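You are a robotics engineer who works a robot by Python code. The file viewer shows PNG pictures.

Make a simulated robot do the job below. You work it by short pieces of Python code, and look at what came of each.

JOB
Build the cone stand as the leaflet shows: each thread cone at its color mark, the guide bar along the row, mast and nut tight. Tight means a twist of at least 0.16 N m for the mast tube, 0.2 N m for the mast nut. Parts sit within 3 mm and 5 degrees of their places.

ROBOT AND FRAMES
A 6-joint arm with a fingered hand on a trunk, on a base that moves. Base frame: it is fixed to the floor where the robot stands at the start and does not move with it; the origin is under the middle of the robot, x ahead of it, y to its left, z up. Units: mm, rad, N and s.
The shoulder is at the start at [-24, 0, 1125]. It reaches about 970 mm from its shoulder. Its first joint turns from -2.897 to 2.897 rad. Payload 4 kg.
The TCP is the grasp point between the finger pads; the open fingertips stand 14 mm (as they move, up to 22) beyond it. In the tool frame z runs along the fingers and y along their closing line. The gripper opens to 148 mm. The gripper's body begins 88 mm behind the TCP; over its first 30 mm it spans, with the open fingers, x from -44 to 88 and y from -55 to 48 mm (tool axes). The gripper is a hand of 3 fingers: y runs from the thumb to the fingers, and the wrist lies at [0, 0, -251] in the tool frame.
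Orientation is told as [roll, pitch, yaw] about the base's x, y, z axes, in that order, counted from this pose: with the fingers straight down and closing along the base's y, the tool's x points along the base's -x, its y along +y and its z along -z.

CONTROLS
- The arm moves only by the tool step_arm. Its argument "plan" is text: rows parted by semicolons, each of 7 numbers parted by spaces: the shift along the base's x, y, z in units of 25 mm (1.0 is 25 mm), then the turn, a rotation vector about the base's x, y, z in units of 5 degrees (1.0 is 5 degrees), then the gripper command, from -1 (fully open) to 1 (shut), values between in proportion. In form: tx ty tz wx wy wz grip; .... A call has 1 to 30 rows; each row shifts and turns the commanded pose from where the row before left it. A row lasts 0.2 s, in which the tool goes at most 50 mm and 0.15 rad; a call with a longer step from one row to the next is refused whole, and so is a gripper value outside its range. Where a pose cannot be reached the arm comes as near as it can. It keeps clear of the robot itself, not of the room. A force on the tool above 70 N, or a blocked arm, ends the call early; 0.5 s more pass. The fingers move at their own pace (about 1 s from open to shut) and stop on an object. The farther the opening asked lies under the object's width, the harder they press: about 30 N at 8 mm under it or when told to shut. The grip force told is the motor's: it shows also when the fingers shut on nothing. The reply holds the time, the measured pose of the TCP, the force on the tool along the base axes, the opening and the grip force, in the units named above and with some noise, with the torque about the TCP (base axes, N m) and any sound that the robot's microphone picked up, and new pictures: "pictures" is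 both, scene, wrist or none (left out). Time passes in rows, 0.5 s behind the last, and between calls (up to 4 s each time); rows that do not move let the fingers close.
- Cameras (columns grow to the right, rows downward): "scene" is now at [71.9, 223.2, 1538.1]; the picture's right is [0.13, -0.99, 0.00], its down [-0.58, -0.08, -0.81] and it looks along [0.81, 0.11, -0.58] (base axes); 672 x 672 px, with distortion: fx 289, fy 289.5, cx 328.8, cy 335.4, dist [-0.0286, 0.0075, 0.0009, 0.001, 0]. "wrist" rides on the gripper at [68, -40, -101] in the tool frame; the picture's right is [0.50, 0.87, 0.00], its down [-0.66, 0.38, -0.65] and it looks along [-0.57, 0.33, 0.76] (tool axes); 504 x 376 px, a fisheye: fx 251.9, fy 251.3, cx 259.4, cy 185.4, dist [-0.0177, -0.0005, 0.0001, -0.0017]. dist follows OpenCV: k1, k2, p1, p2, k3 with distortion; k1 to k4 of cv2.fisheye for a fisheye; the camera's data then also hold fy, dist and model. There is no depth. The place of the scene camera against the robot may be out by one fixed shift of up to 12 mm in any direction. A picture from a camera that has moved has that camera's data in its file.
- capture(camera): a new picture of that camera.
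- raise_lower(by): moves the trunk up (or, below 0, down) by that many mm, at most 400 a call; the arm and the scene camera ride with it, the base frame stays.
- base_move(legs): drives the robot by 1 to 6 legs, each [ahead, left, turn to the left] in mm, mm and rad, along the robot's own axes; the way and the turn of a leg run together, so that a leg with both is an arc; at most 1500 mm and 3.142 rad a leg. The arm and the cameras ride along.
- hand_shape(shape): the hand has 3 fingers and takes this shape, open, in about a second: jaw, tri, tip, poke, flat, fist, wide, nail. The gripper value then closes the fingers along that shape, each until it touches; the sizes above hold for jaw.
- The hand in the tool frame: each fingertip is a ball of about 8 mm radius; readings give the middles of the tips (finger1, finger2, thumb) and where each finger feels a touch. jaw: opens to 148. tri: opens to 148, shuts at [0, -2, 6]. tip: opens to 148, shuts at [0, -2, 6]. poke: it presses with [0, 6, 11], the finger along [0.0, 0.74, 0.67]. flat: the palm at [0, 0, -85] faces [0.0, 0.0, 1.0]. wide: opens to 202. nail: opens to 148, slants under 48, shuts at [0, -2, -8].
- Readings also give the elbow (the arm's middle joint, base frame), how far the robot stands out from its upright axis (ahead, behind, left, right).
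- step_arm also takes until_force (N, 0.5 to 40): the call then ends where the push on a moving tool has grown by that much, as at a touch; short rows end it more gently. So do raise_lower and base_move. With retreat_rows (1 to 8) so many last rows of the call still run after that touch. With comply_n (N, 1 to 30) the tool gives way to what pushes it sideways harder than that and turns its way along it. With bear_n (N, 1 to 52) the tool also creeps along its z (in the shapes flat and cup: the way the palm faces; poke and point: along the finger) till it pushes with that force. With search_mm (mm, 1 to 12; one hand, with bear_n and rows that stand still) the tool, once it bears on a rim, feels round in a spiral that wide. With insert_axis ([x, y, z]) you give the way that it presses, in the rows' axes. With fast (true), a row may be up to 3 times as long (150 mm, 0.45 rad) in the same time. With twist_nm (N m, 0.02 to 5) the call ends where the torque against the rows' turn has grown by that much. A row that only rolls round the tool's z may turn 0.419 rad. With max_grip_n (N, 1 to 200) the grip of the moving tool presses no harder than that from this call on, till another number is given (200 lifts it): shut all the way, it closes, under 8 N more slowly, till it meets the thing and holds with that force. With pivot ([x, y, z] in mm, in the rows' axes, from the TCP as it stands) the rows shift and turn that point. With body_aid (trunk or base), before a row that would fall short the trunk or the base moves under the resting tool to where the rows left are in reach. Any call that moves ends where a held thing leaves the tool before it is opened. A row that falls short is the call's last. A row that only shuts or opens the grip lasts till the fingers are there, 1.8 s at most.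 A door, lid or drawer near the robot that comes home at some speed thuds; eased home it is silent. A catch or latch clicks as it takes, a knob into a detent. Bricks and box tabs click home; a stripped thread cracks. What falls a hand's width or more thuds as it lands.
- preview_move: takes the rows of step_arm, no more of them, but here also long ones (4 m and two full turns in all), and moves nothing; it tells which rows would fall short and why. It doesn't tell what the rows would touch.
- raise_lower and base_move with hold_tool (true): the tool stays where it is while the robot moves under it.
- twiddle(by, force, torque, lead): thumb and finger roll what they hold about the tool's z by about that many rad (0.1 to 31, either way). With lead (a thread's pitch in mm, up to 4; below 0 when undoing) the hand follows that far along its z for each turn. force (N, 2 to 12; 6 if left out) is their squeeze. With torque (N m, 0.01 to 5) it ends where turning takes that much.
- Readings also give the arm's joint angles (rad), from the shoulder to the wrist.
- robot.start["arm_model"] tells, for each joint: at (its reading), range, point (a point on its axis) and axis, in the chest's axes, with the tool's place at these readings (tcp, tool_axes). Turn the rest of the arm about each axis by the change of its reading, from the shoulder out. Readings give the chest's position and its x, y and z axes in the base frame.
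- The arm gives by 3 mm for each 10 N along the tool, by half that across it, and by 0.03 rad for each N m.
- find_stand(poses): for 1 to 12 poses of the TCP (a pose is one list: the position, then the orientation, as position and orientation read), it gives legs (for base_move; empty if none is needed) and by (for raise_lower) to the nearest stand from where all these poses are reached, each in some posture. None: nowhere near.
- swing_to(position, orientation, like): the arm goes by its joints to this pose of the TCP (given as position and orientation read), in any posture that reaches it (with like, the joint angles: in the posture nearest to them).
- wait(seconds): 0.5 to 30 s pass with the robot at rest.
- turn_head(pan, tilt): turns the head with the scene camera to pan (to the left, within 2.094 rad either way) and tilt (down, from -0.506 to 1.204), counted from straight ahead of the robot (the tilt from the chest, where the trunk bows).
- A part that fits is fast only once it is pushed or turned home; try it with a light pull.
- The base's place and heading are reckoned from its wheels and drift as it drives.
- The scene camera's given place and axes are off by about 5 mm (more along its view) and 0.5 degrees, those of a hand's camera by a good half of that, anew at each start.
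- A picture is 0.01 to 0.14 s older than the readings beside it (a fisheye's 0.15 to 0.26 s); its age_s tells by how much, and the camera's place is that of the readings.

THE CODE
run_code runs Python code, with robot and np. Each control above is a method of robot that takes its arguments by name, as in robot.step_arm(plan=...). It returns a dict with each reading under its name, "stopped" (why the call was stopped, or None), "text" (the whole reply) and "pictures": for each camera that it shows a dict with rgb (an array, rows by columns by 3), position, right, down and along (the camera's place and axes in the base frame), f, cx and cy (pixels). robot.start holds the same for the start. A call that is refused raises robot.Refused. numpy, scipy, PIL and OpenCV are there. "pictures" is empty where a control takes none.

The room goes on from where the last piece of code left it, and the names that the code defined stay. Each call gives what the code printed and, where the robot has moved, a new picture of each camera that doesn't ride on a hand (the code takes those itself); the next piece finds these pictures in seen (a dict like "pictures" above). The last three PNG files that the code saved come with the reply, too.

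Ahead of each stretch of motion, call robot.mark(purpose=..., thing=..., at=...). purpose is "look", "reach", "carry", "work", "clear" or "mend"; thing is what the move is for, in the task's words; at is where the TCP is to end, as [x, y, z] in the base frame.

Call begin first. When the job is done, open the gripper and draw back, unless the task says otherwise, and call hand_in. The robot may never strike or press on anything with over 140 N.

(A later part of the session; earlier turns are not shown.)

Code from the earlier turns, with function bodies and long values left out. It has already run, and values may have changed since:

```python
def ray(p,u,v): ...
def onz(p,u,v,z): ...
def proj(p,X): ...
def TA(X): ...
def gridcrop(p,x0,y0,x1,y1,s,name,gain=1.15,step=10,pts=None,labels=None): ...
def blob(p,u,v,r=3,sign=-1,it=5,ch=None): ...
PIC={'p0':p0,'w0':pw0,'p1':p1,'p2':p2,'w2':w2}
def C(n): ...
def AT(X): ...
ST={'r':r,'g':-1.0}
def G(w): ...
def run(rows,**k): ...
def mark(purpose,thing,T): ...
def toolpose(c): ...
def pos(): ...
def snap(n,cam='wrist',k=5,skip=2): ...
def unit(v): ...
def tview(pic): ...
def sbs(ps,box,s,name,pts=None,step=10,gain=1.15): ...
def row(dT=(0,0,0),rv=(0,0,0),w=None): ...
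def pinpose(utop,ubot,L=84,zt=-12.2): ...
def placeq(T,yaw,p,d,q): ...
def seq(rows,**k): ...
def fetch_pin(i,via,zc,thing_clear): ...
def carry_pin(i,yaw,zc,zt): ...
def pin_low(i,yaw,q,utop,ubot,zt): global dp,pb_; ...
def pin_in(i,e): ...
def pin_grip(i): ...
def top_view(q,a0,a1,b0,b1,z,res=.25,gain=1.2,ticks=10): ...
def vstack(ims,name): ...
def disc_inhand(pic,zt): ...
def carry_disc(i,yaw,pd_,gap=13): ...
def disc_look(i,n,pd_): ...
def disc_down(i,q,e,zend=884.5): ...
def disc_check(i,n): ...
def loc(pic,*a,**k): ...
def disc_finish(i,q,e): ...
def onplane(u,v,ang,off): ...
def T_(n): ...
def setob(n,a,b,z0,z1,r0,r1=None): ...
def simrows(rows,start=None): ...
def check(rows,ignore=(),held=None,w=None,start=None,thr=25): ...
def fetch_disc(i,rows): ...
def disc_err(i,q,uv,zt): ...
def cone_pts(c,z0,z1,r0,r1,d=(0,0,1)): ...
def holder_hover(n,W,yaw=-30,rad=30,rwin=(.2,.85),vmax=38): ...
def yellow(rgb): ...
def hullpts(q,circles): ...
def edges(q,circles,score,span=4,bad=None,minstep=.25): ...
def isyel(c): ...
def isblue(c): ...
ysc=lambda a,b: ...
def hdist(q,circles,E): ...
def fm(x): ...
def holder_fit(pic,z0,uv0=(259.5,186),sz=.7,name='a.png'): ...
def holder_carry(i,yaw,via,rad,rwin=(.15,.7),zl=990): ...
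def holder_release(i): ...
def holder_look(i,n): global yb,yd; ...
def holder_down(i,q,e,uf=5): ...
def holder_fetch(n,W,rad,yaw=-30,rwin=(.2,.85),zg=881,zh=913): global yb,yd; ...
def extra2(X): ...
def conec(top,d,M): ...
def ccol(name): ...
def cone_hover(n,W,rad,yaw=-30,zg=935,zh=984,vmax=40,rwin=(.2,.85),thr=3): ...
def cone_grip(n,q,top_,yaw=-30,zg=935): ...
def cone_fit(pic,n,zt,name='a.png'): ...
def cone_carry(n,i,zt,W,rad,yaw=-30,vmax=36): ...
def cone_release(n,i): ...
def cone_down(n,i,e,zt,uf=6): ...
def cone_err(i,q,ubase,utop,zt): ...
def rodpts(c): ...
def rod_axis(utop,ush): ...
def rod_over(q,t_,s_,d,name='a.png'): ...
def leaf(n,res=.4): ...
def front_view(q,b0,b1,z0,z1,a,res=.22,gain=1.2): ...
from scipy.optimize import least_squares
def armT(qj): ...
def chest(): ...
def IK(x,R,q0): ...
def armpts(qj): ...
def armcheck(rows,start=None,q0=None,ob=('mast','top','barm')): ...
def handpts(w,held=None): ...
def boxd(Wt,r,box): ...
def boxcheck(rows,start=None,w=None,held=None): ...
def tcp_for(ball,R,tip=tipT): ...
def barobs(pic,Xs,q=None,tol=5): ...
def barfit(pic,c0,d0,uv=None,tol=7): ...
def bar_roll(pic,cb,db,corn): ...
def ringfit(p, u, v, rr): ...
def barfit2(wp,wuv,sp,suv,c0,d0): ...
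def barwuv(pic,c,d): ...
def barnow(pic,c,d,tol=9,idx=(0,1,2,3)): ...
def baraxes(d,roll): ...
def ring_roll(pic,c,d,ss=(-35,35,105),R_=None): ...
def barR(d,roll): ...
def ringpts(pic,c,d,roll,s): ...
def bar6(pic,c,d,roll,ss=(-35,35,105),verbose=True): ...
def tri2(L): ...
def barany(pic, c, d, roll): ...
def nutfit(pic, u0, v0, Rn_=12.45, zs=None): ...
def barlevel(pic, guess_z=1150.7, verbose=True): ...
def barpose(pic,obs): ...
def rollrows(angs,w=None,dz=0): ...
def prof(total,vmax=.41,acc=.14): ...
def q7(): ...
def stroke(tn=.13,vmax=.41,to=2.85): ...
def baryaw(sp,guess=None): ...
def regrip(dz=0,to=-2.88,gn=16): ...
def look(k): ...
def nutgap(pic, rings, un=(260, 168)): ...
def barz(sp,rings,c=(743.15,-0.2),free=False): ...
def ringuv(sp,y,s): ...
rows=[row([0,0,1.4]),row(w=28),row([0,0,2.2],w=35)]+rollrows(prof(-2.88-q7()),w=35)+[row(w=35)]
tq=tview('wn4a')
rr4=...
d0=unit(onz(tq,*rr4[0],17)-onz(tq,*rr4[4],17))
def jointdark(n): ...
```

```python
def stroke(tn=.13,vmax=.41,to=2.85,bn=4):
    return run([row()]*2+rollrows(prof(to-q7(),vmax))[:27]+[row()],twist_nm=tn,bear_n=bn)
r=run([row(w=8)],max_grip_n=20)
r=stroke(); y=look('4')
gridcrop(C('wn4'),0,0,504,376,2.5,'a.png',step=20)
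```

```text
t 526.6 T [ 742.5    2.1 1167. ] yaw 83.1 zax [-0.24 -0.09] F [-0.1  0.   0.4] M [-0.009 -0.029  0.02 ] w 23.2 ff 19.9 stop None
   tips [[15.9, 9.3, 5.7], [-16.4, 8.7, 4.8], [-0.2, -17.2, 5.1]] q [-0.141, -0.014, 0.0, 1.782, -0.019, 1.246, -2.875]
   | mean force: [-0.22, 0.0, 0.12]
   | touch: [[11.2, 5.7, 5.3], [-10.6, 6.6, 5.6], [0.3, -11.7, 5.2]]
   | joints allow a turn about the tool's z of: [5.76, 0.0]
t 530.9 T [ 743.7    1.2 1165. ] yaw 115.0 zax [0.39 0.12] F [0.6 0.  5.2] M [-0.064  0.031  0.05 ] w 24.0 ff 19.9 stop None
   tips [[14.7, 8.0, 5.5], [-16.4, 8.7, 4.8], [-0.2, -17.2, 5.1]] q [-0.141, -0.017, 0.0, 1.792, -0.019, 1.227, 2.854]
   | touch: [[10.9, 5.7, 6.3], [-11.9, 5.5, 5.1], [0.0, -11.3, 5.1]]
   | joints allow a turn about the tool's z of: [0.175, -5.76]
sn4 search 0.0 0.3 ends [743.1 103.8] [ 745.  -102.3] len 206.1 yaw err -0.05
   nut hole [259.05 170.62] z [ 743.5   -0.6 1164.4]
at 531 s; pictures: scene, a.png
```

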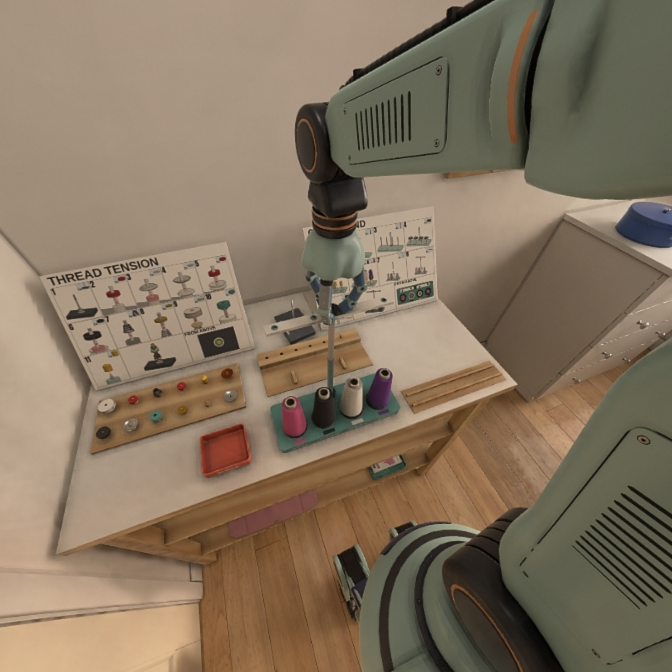

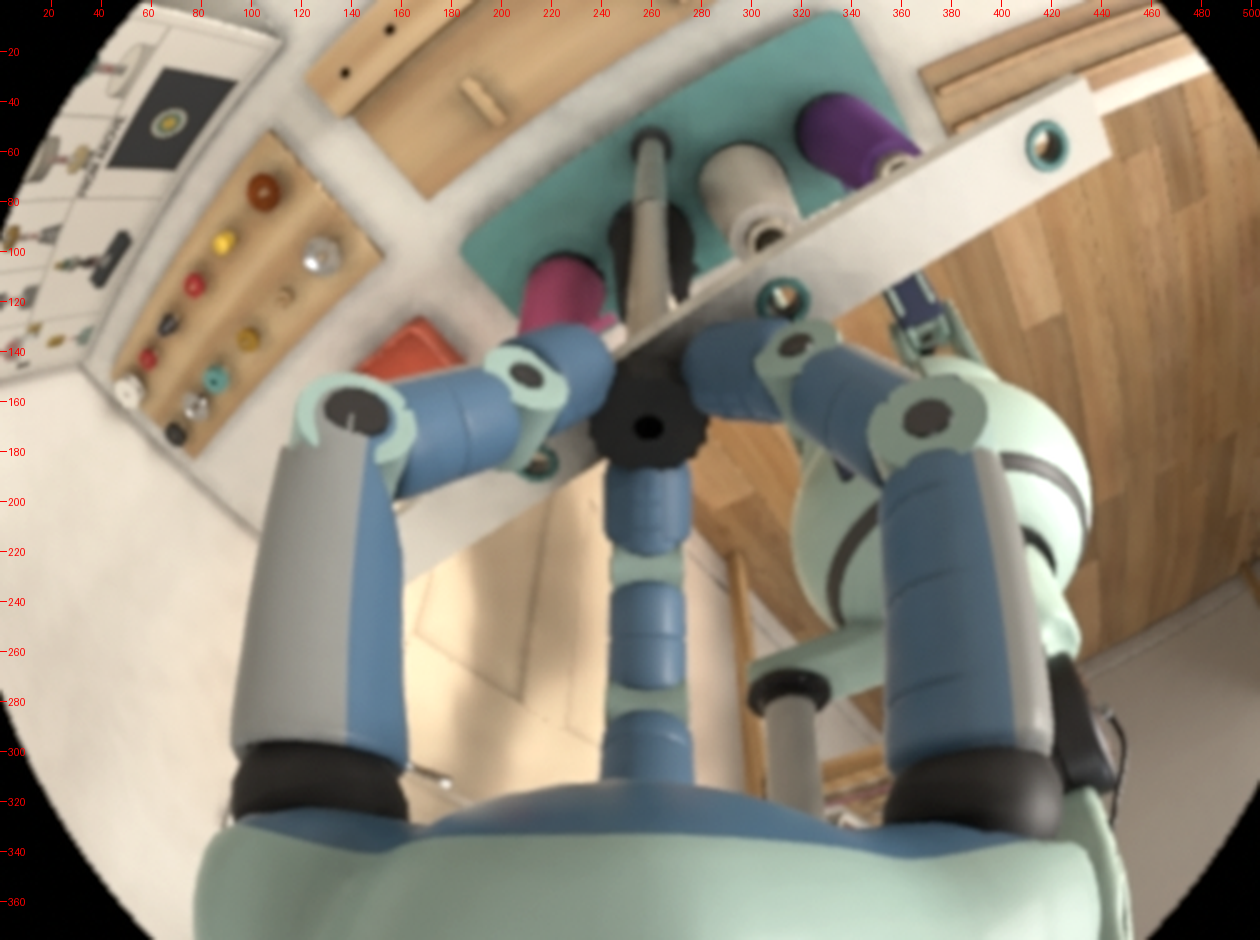

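```python
snap('sn4','scene',k=12,skip=0)
sbs([C(n) for n in('sne','sn2a','sn3a','sn4')],(312,295,352,375),9,'a.png',None,5,1.3)
nutgap('wn4',[(-105,(418,57.5),9.5),(-35,(312.5,119.5),10.5)],(259,170.6))
barz('sn4',[(s,ringuv('sn4',0,s),3.2) for s in(105,-105)])
print(jointdark('wn4'))
gridcrop(tview('wn4'),195,95,335,205,8,'b.png',step=10,gain=1.6)
```

```text
wn4 bar in tool [-0.7  0.6 18.4] yaw 2.4 nut top over rings [17.02] side err px [1.8 0. ]
sn4 z 1149.49 yaw 360.2 shift [1.2 0.2] res [-0.6  0.6  1.  -0.3]
(0.343, np.int64(79))
at 531 s; pictures: a.png, b.png
```

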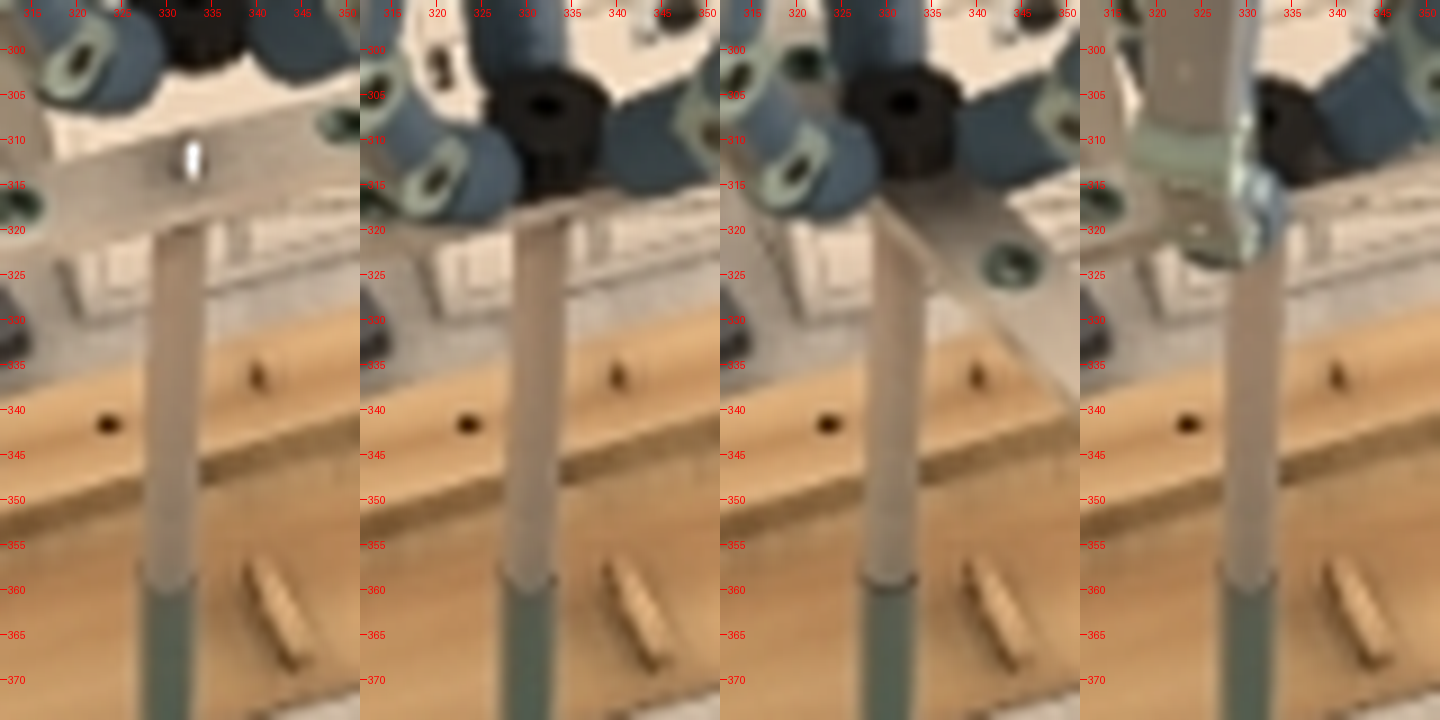

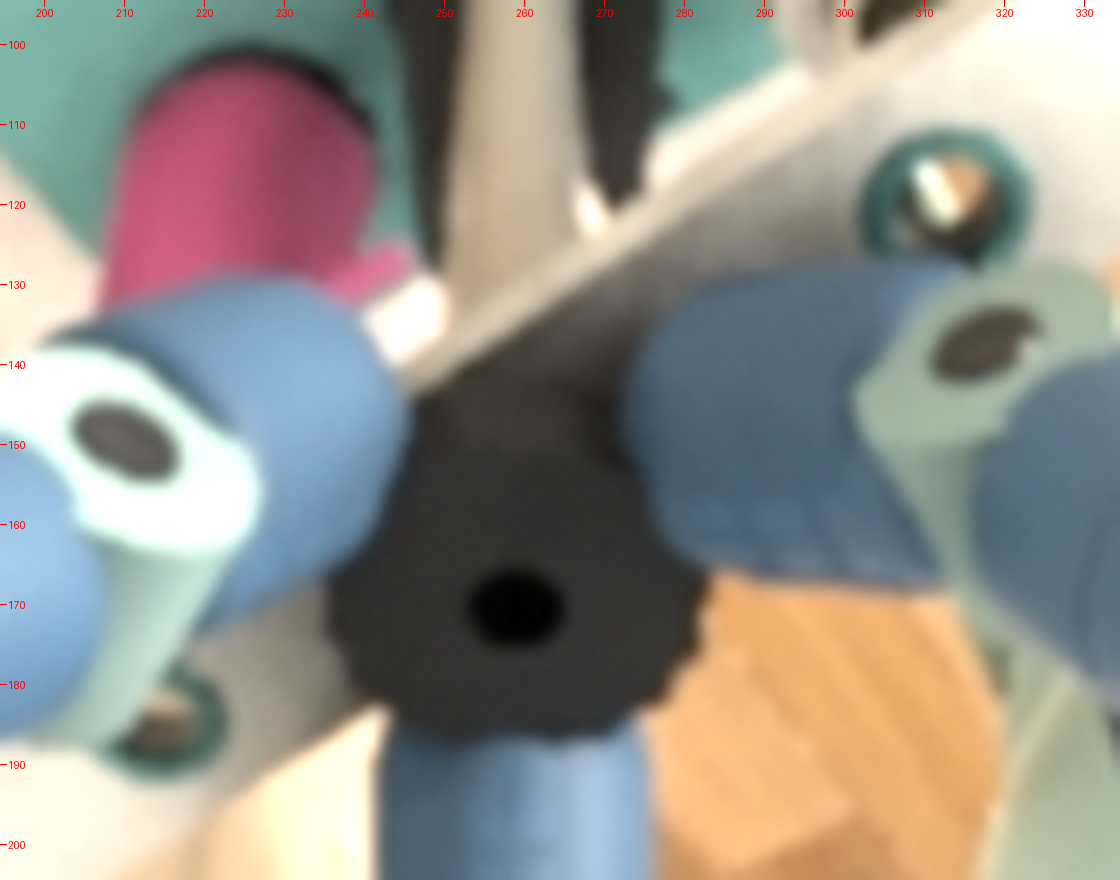

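```python
def regrip(up0,up1,to=-2.88,gn=20):
    rows=[row([0,0,up0]),row(w=28),row([0,0,up1],w=35)]+rollrows(prof(to-q7()),w=35)+[row(w=35)]
    return run(rows)
r=regrip(1.5,3.0); y=look('5a')
gridcrop(C('wn5a'),0,0,504,376,2.5,'a.png',step=20)
def autogap(pic,y):
    q=C(pic); R_=[]
    for s in(-105,-35,35,105):
        X=AT(np.array([743.2,.8,1150.5])+np.array([-np.sin(np.radians(y+.59)),np.cos(np.radians(y+.59)),0])*s); u,v=proj(q,X)[0]; rr=6*q['f']/np.linalg.norm(X-q['position'])
        if not(rr+8<u<495-rr and rr+8<v<290): continue
        try: w_=ringfit(PIC[pic],u,v,rr+2); w_=ringfit(PIC[pic],*w_,rr)
        except Exception: continue
        a=PIC[pic]['rgb'].astype(float); n_=np.array([np.cos(np.radians(y+.59)),np.sin(np.radians(y+.59)),0]); d_=np.array([-n_[1],n_[0],0]); off=np.array(w_)-(u,v)
        t=np.radians(np.arange(0,360,30))[:,None]; e=np.cos(t)*n_+np.sin(t)*d_
        uv=proj(q,[X+AT(k*4.8) for k in e])+off; px=np.array([a[int(round(p[1])),int(round(p[0]))] for p in uv]); good=((px[:,1]>px[:,0]*1.08)&(px[:,1]>=px[:,2]*.96)).mean()
        if good>.9 and np.hypot(*off)<9: R_.append((s,w_,rr))
    print([(s,np.round(w_,1)) for s,w_,_ in R_])
    if len(R_)>1: return nutgap(pic,R_,(259.5,167))
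autogap('wn5a',y)
```

```text
t 536.1 T [ 743.1    0.6 1165.5] yaw 83.8 zax [-0.18 -0.04] F [0.1 0.5 0.2] M [ 0.041  0.029 -0.01 ] w 34.1 ff 0.0 stop None
   tips [[21.7, 12.4, 6.0], [-22.2, 12.0, 5.8], [-0.3, -25.5, 5.8]] q [-0.14, -0.016, 0.0, 1.785, -0.021, 1.243, -2.885]
   | joints allow a turn about the tool's z of: [5.76, 0.0]
sn5a search 1.0 0.33 ends [739.9 104.5] [ 747.9 -103.9] len 208.5 yaw err 1.6
   nut hole [256.82 168.29] z [ 741.4   -0.8 1167. ]
[(-35, array([281.2,  99.4])), (105, array([211.6, 251.1]))]
wn5a bar in tool [-1.7 -2.1 17.4] yaw 1.8 nut top over rings [14.52] side err px [-1.2 -0. ]
at 536 s; pictures: scene, a.png
```

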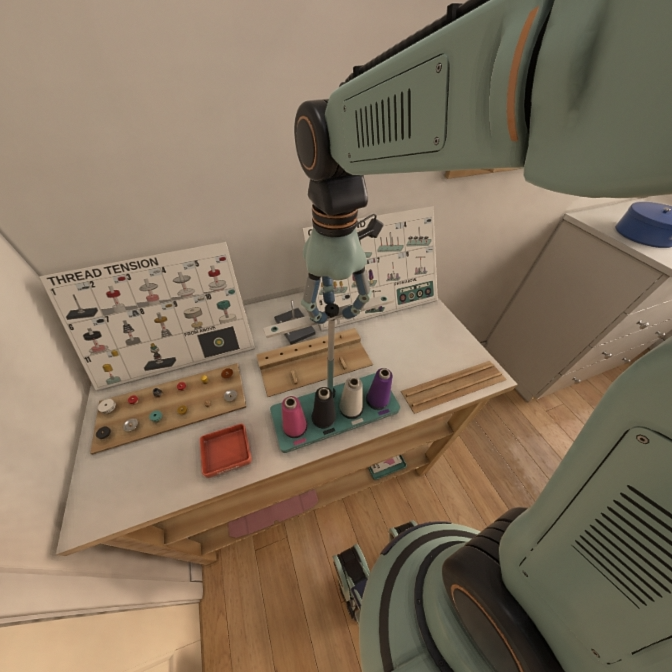

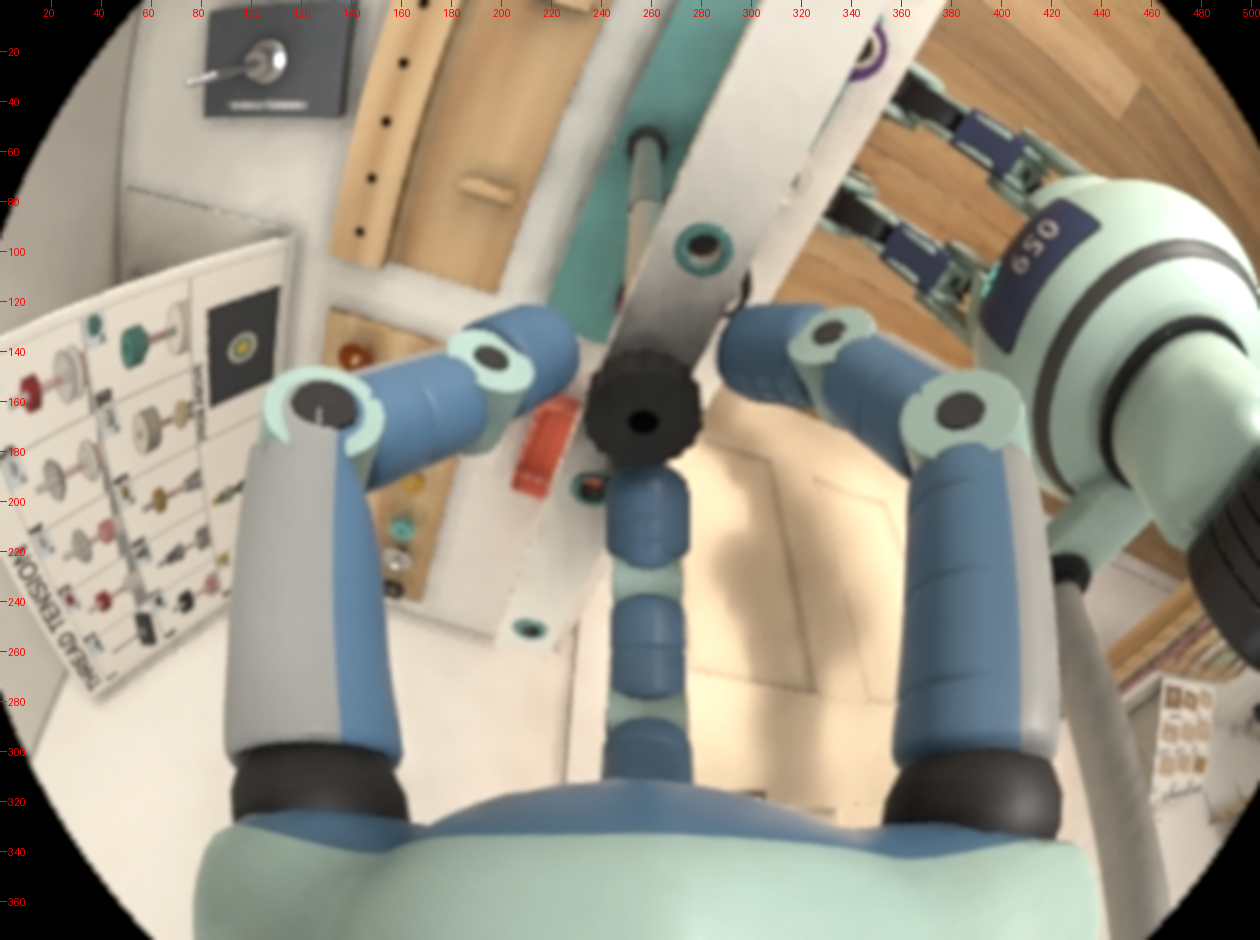

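```python
snap('sn5a','scene',k=16,skip=0)
for n in('sn2a','sn3a','sn4a','sn5a'):
    u=blob(PIC[n],331.8,307,1.8); qs=C(n); o=TA(qs['position']); r_=TA(unit(ray(qs,*u))); t=np.hypot(743.6-o[0],-.5-o[1])/np.hypot(*r_[:2]); print(n,np.round(u,2),(o+r_*t).round(1))
u=blob(PIC['sne'],333,295.5,1.8); print(u)
sbs([C(n) for n in('sne','sn4a','sn5a')],(316,296,348,326),15,'a.png',None,5,1.6)
gridcrop(tview('wn5a'),220,120,300,205,10,'b.png',step=5,gain=1.8)
```

```text
sn2a [332.12 306.33] [ 743.7   -0.2 1165.4]
sn3a [331.98 305.98] [ 743.8   -0.  1166.1]
sn4a [331.67 307.11] [ 743.9    0.3 1163.5]
sn5a [331.66 307.58] [ 743.9    0.3 1162.4]
(332.8690999542305, 293.9440631019399)
at 536 s; pictures: a.png, b.png
```

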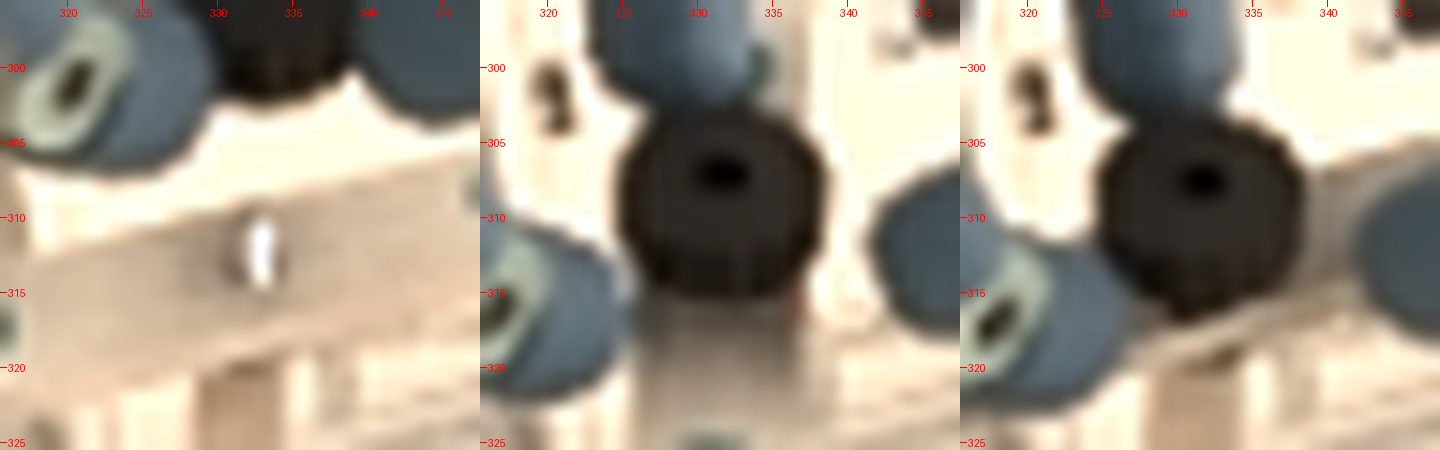

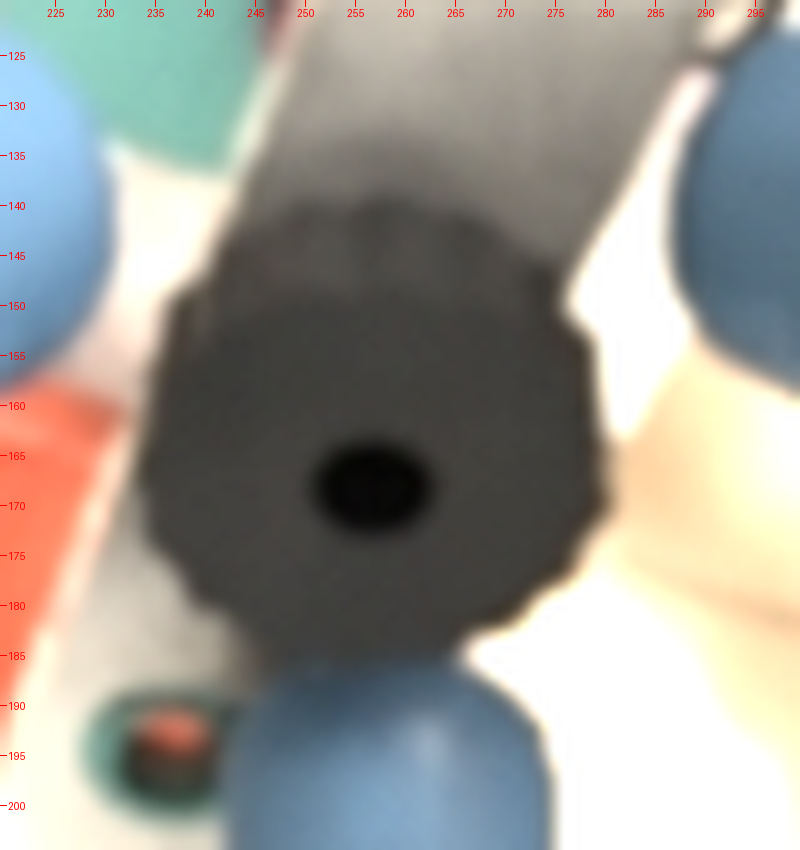

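```python
def centre(pic,zt):
    tq=tview(pic); u=blob(PIC[pic],259,167,6); u=blob(PIC[pic],*u,6); p=onz(tq,*u,zt); x_,R_=toolpose(PIC[pic]); e=p-np.array([-.5,.1,zt]); d=TA(R_@e); print('nut in tool',p.round(1),'shift',d.round(1)); return d
d=centre('wn5a',4.0); d=np.array([d[0],d[1]*.7,1.3])
r=run([row(d,w=35),row(w=8)],max_grip_n=20)
def stroke(tn=.13,vmax=.41,to=2.85,pre=.5,p=1.15):
    an=prof(to-q7(),vmax); rows=[row([0,0,-pre])]+[[0,0,-p*a/(2*np.pi)/25,0,0,-np.degrees(a)/5,ST['g']] for a in an]
    return run(rows[:29]+[row()],twist_nm=tn)
try:
    r=stroke()
except robot.Refused as e: print('refused',e)
y=look('5')
```

```text
nut in tool [-2.1 -1.1  4. ] shift [ 1.4  1.4 -0. ]
t 537.9 T [ 743.4    3.5 1167.8] yaw 83.8 zax [-0.18 -0.04] F [-0.9  0.3 -0.1] M [-0.022  0.028  0.01 ] w 22.7 ff 20.2 stop None
   tips [[16.7, 7.9, 5.7], [-15.3, 7.3, 4.7], [0.1, -17.3, 5.3]] q [-0.145, -0.01, 0.0, 1.775, -0.021, 1.248, -2.88]
   | touch: [[10.7, 5.7, 5.4], [-10.5, 6.0, 5.4], [0.0, -11.8, 5.3]]
   | joints allow a turn about the tool's z of: [5.76, 0.0]
t 542.2 T [ 743.8    2.6 1166.6] yaw 115.6 zax [0.11 0.31] F [ 0.1  0.7 -0.5] M [-0.01   0.003  0.05 ] w 22.7 ff 20.4 stop None
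   tips [[16.4, 9.0, 5.6], [-15.3, 7.3, 4.7], [0.1, -17.3, 5.3]] q [-0.141, -0.012, 0.0, 1.78, -0.016, 1.241, 2.841]
   | touch: [[11.2, 5.7, 5.0], [-11.3, 6.4, 5.5], [0.0, -12.5, 4.6]]
   | joints allow a turn about the tool's z of: [0.175, -5.76]
sn5 search 27.0 0.16 ends [692.8  91.5] [793.3 -84.8] len 203.0 yaw err 29.1
   nut hole [259.8  167.74] z [ 744.8    1.1 1165.6]
at 542 s; pictures: scene
```

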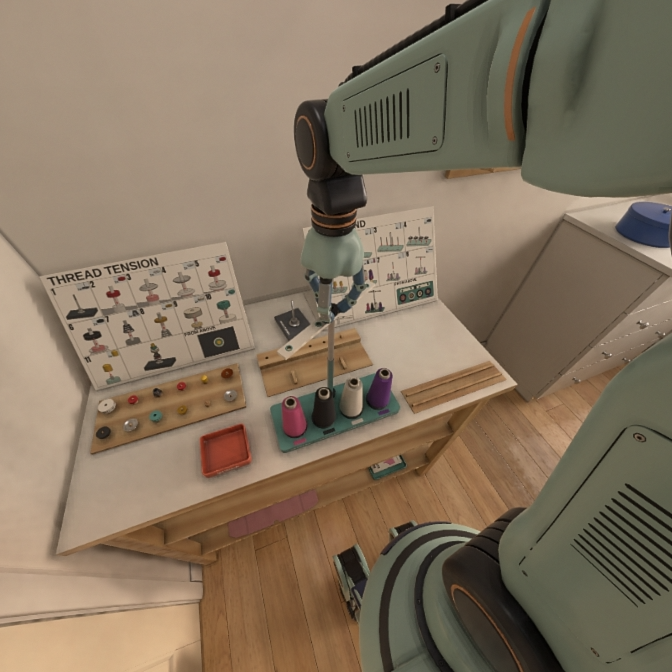

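```python
snap('sn5','scene',k=16,skip=0)
sbs([C(n) for n in('sn5a','sn4','sn5')],(305,295,358,375),9,'a.png',None,5,1.3)
gridcrop(C('wn5'),0,0,504,376,2.5,'b.png',step=20)
print(autogap('wn5',29),jointdark('wn5'))
```

```text
[(-35, array([291.4, 103.7])), (105, array([205.1, 249.9]))]
wn5 bar in tool [-0.8  0.3 15.9] yaw 29.0 nut top over rings [11.9] side err px [0.5 0. ]
(array([-0.78170063,  0.27658433, 15.87417514]), np.float64(28.959668327472713), np.float64(11.897499328749126)) (0.306, np.int64(78))
at 542 s; pictures: a.png, b.png
```

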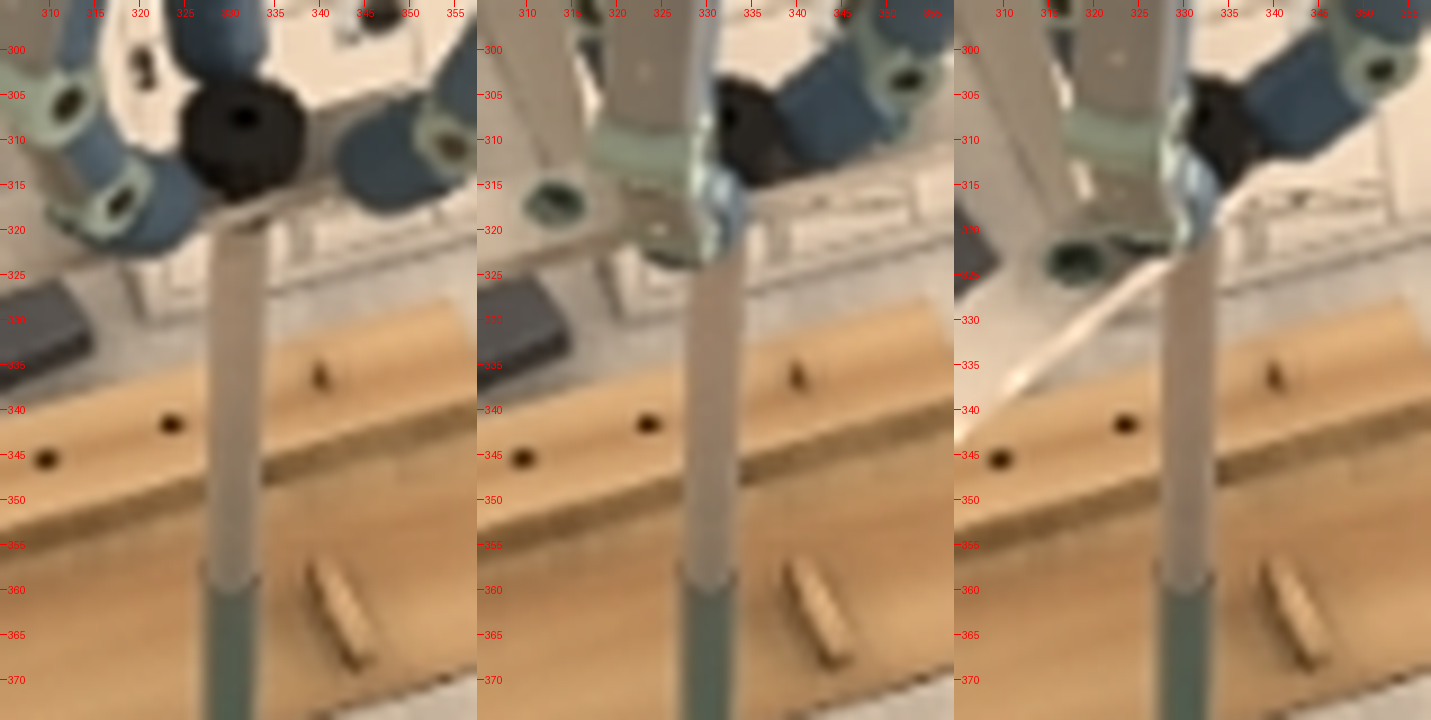

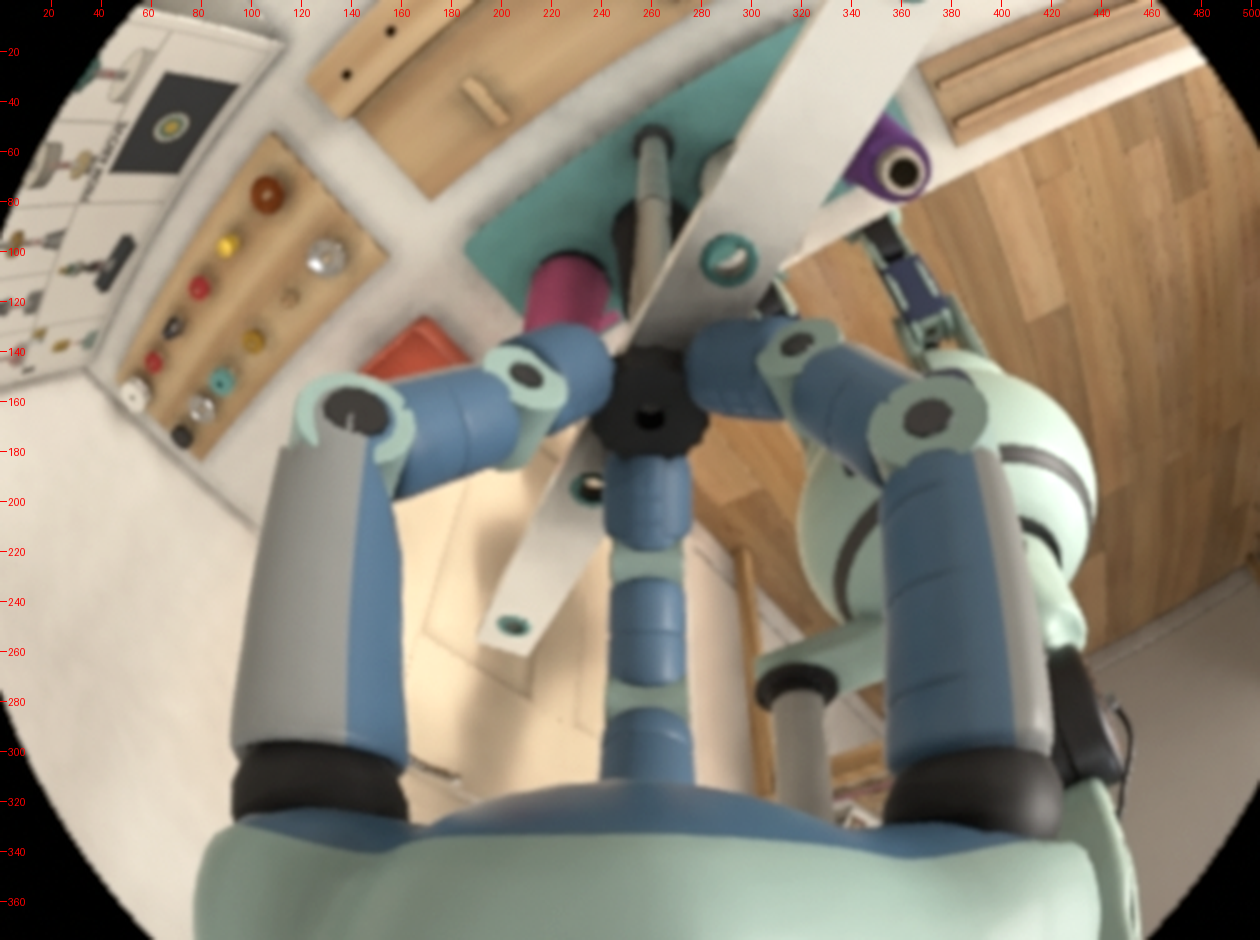

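```python
def nutz(n):
    u=blob(PIC[n],331.7,307.8,1.8); qs=C(n); o=TA(qs['position']); r_=TA(unit(ray(qs,*u))); t=np.hypot(743.6-o[0],-.5-o[1])/np.hypot(*r_[:2]); print(n,'nut top',np.round(u,2),(o+r_*t).round(1)); return (o+r_*t)[2]
rows=[row(w=28),row([0,-.5,3.0],w=35)]+rollrows(prof(-2.88-q7()),w=35)+[row(w=35)]
r=run(rows); y=look('6a'); snap('sn6a','scene',k=16,skip=0); nutz('sn6a'); autogap('wn6a',y); centre('wn6a',7)
gridcrop(tview('wn6a'),180,80,340,220,7,'a.png',step=10,gain=1.6)
sbs([C(n) for n in('sn4a','sn5a','sn6a')],(316,296,348,326),15,'b.png',None,5,1.6)
```

```text
t 547.0 T [ 744.8    2.3 1170. ] yaw 83.3 zax [ 0.02 -0.29] F [-0.6  0.8  1.1] M [ 0.003 -0.022  0.   ] w 34.0 ff 0.0 stop None
   tips [[22.0, 13.0, 5.4], [-22.3, 12.6, 6.1], [0.2, -24.5, 6.3]] q [-0.145, -0.012, 0.0, 1.772, -0.024, 1.251, -2.871]
   | joints allow a turn about the tool's z of: [5.76, 0.0]
sn6a search 27.0 0.15 ends [692.8  91.5] [786.3 -73.7] len 189.8 yaw err 28.92
   nut hole [259.57 164.55] z [ 744.     0.9 1170. ]
sn6a nut top [331.32 307.41] [ 744.1    0.9 1162.8]
[(-35, array([253.5,  95. ]))]
nut in tool [-1.1 -0.   7. ] shift [ 0.2  0.6 -0. ]
at 547 s; pictures: scene, a.png, b.png
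```

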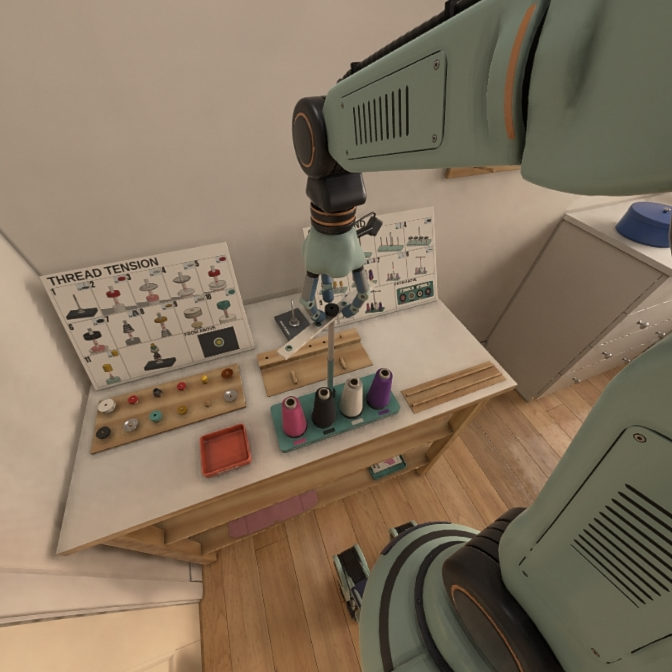

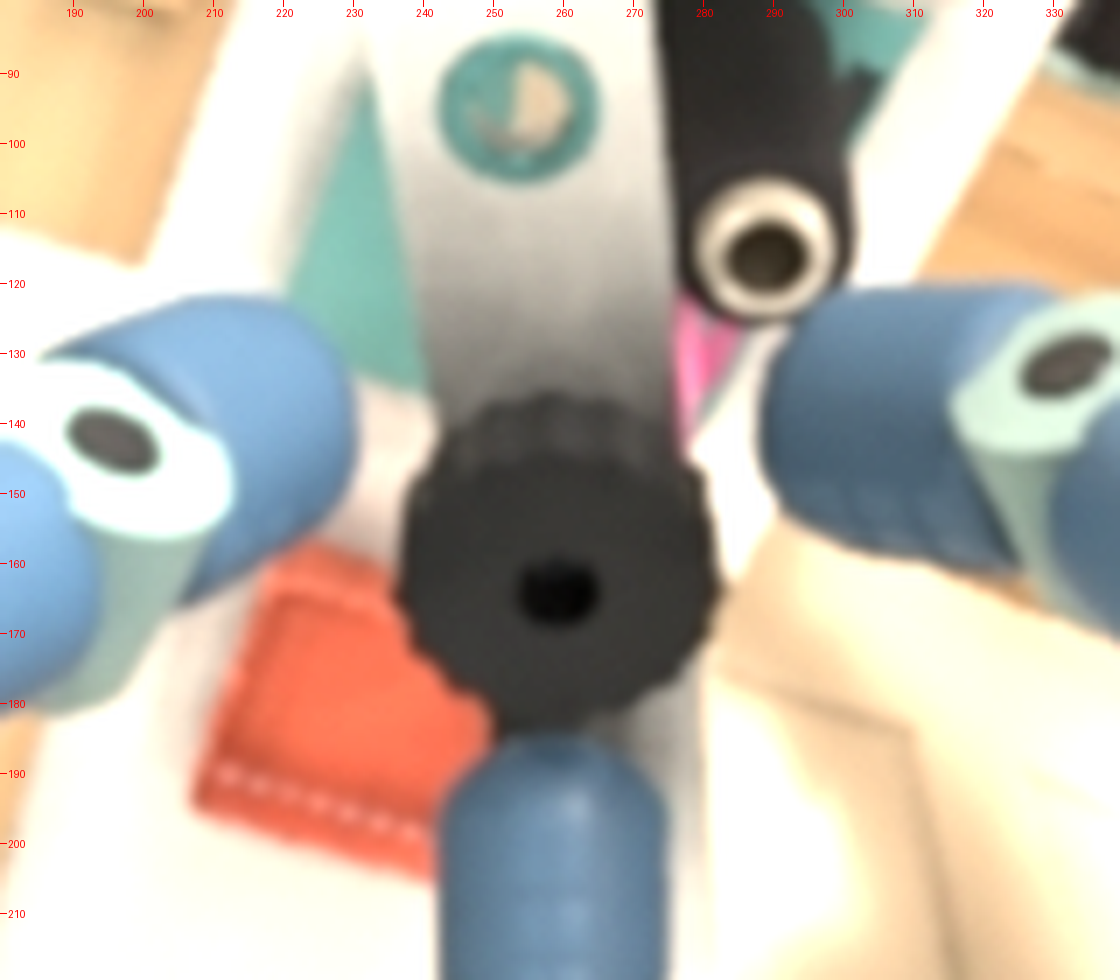

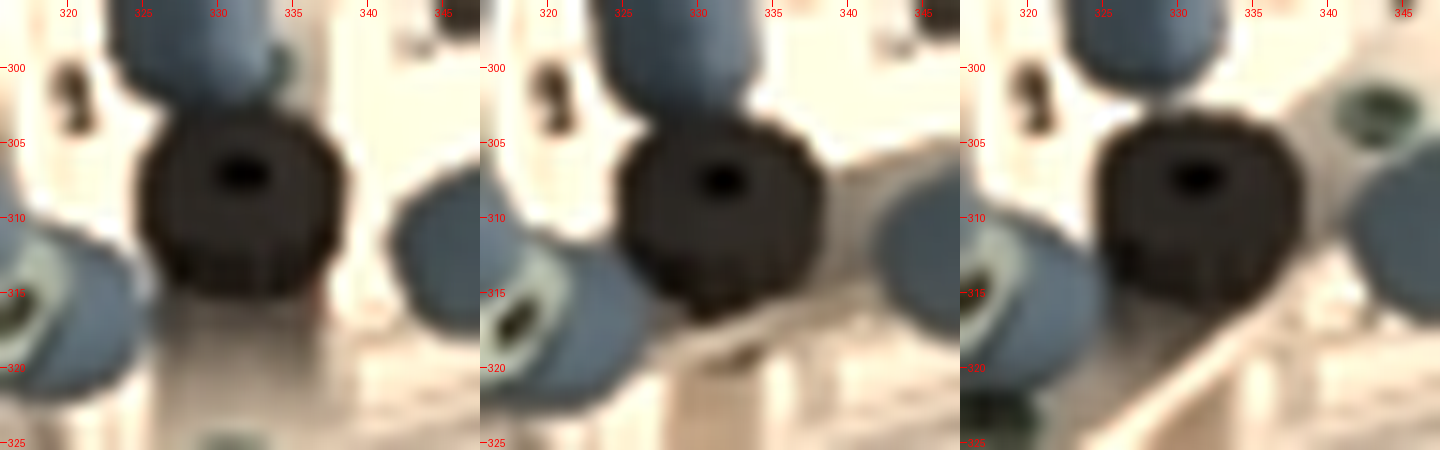

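```python
def sring(sp,u,v,ru,rv):
    # darkness-weighted centre of a small eyelet
    a=PIC[sp]['rgb'].astype(float)[...,0]
    for _ in range(6):
        yy,xx=np.mgrid[int(v-rv-4):int(v+rv+5),int(u-ru-4):int(u+ru+5)]; e=np.hypot((xx-u)/ru,(yy-v)/rv); c=a[yy,xx]; bg=np.median(c[(e>1.15)&(e<1.5)])
        w=np.clip((bg-c)/(bg*.35),0,1)*np.clip((1.35-e)/.2,0,1); u,v=(w*xx).sum()/w.sum(),(w*yy).sum()/w.sum()
    return u,v
def sgap(sp,y,ss,un):
    qs=C(sp); ob_=[]
    for s in ss:
        u,v=ringuv(sp,y,s); X=AT(np.array([743.15,-.2,1150.8])+np.array([-np.sin(np.radians(y)),np.cos(np.radians(y)),0])*s); rr=6*qs['f']/np.linalg.norm(X-qs['position']); ob_.append(sring(sp,u,v,rr,rr*.75))
    P=lambda v:[AT(np.array([v[0],v[1],1150.])+np.array([-np.sin(v[2]),np.cos(v[2]),0])*s) for s in ss]
    s=least_squares(lambda v:(proj(qs,P(v))-np.array(ob_)).ravel(),[743,0,np.radians(y)]); out=''
    if un:
        u=blob(PIC[sp],*un,1.8); h=least_squares(lambda h:proj(qs,AT([s.x[0],s.x[1],1150+h[0]]))[0]-u,[13]); out=f'nut over {h.x[0]:.2f} side {h.fun[0]:.2f}'
    print(sp,'centre',s.x[:2].round(1),'yaw',(np.degrees(s.x[2])-.59).round(1),'res',s.fun.round(1),out); return np.degrees(s.x[2])-.59
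sgap('sne',-.5,(105,35,-35,-105),None); sgap('sn2a',-3.3,(105,-105),(332.1,306.3)); sgap('sn3a',-74.8,(105,-35,-105),(332,306)); sgap('sn4a',67.5,(105,35),(331.7,307.1)); sgap('sn5a',1.7,(105,-105),(331.7,307.6)); sgap('sn6a',29,(105,-35),(331.3,307.4))
sbs([C(n) for n in('sne','sn3a','sn5a','sn5','sn6a')],(320,335,341,395),12,'a.png',None,5,1.3)
gridcrop(C('sn6a'),265,270,395,370,9,'b.png')
```

```text
sne centre [743.4  -0.1] yaw -0.3 res [-0.3 -0.  -0.2  0.3  0.2 -0.2  0.3 -0.3] 
sn2a centre [743.8  -0.7] yaw -3.1 res [-0.4  0.1  0.5 -0.3] nut over 15.22 side 0.27
sn3a centre [744.8  -0.6] yaw -75.1 res [-0.  -0.2  0.1  0.4 -0.  -0.2] nut over 15.09 side 0.12
sn4a centre [743.8   0.7] yaw 67.9 res [ 0.  -0.1 -0.   0.1] nut over 13.76 side -0.19
sn5a centre [744.2   0.2] yaw 1.9 res [-0.2  0.1  0.3 -0.2] nut over 12.18 side 0.01
sn6a centre [742.6   1. ] yaw 28.6 res [-0.2  0.3  0.3 -0.5] nut over 14.20 side 0.26
at 547 s; pictures: a.png, b.png
```

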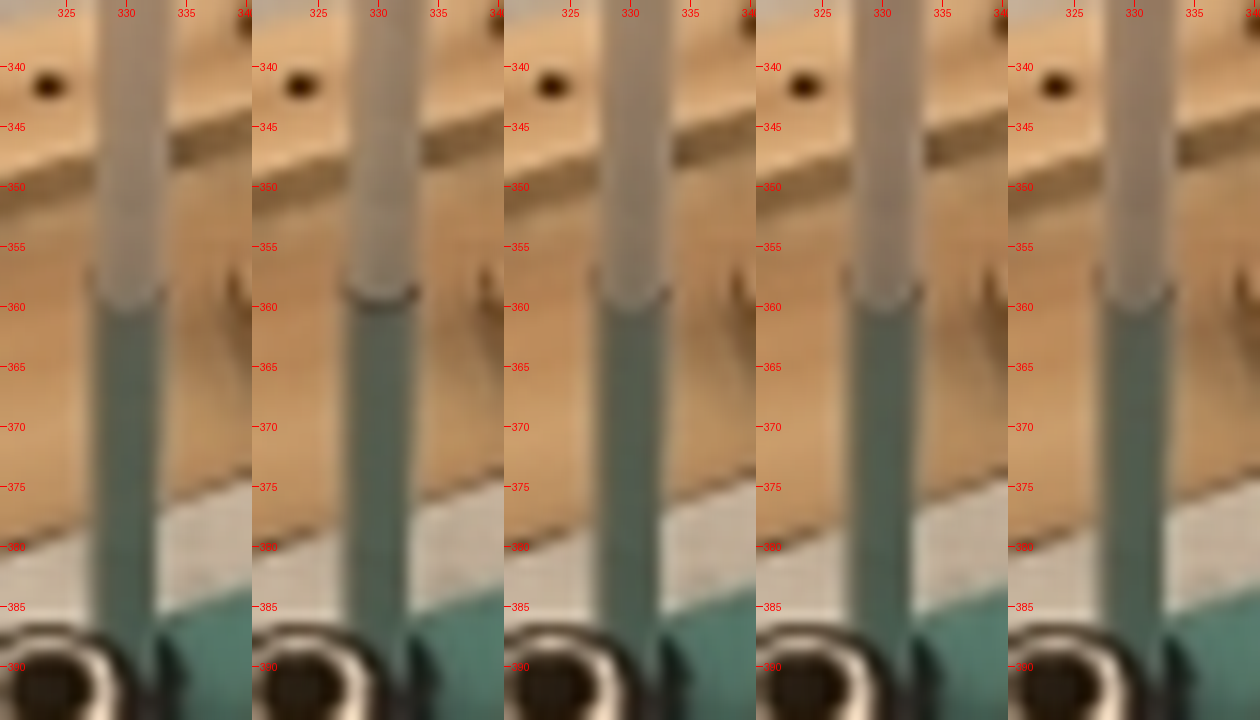

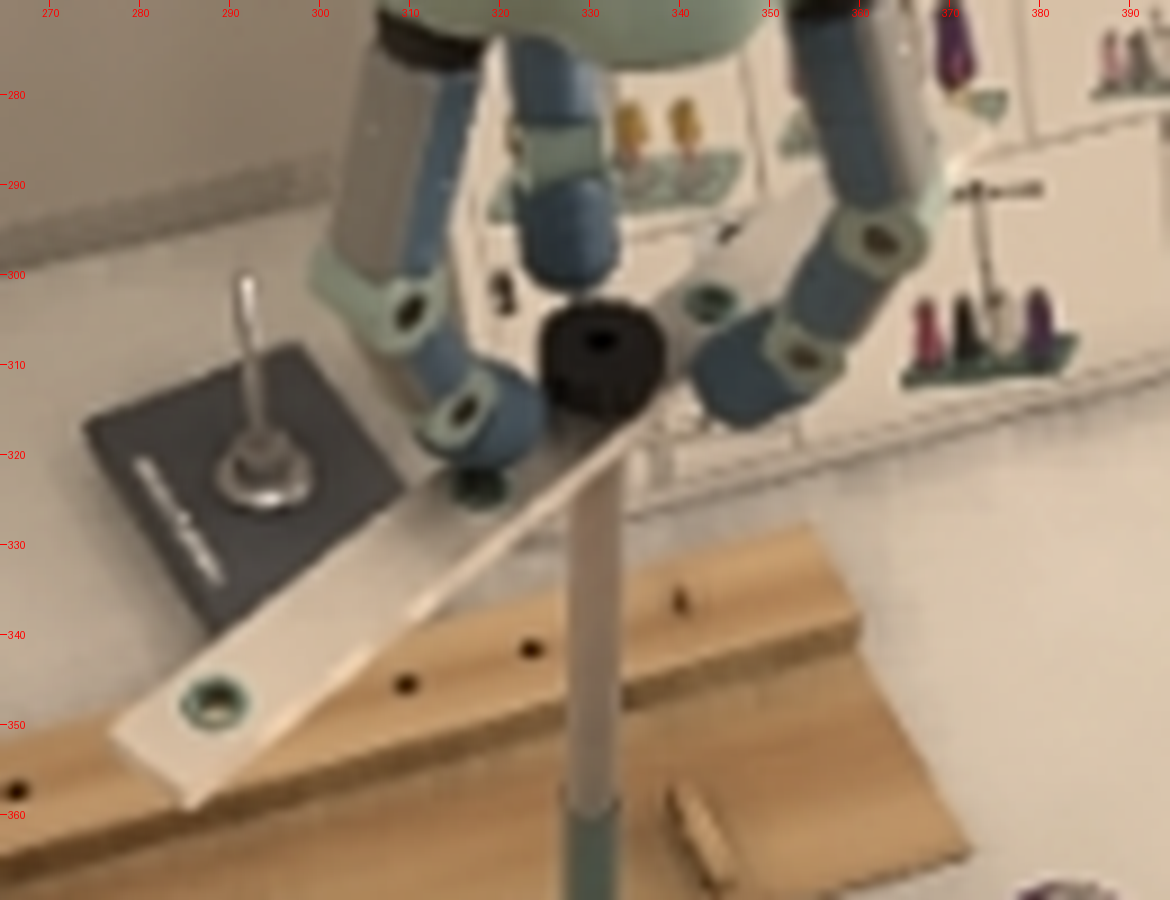

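```python
r=run([row([0,.4,-.6],w=35),row(w=8)],max_grip_n=20)
snap('wn6b'); u_a=ringfit(PIC['wn6b'],253.5,95,11.5)
r=stroke(to=q7()+.87,pre=.4)
snap('wn6c'); snap('sn6c','scene',k=6,skip=0); baryaw('sn6c')
sbs([tview('wn6b'),tview('wn6c')],(180,60,340,220),4.5,'a.png',None,10,1.4)
```

```text
t 548.9 T [ 743.8    2.6 1167.4] yaw 83.3 zax [ 0.02 -0.29] F [ 0.5 -1.2 -2.4] M [-0.019  0.006  0.05 ] w 21.5 ff 20.1 stop None
   tips [[14.9, 7.7, 4.9], [-15.0, 8.7, 5.9], [-0.2, -17.0, 5.5]] q [-0.147, -0.012, 0.0, 1.777, -0.024, 1.248, -2.869]
   | touch: [[11.6, 5.5, 4.7], [-10.9, 6.2, 5.9], [-0.2, -12.2, 5.0]]
   | joints allow a turn about the tool's z of: [5.76, 0.0]
t 550.4 T [ 744.9    2.8 1167.6] yaw 33.4 zax [0.02 0.08] F [-0.4 -0.4 -0.1] M [-0.032 -0.     0.01 ] w 21.5 ff 20.2 stop None
   tips [[14.9, 7.7, 4.9], [-15.0, 8.7, 5.9], [-0.2, -17.0, 5.5]] q [-0.141, -0.014, 0.0, 1.777, -0.017, 1.244, -2.005]
   | touch: [[10.8, 6.3, 5.0], [-10.7, 5.9, 4.7], [0.2, -11.9, 6.0]]
   | joints allow a turn about the tool's z of: [4.887, -0.873]
sn6c search -21.0 0.35 ends [781.3  99.7] [707.9 -96.6] len 209.6 yaw err -21.09
at 550 s; pictures: scene, a.png
```

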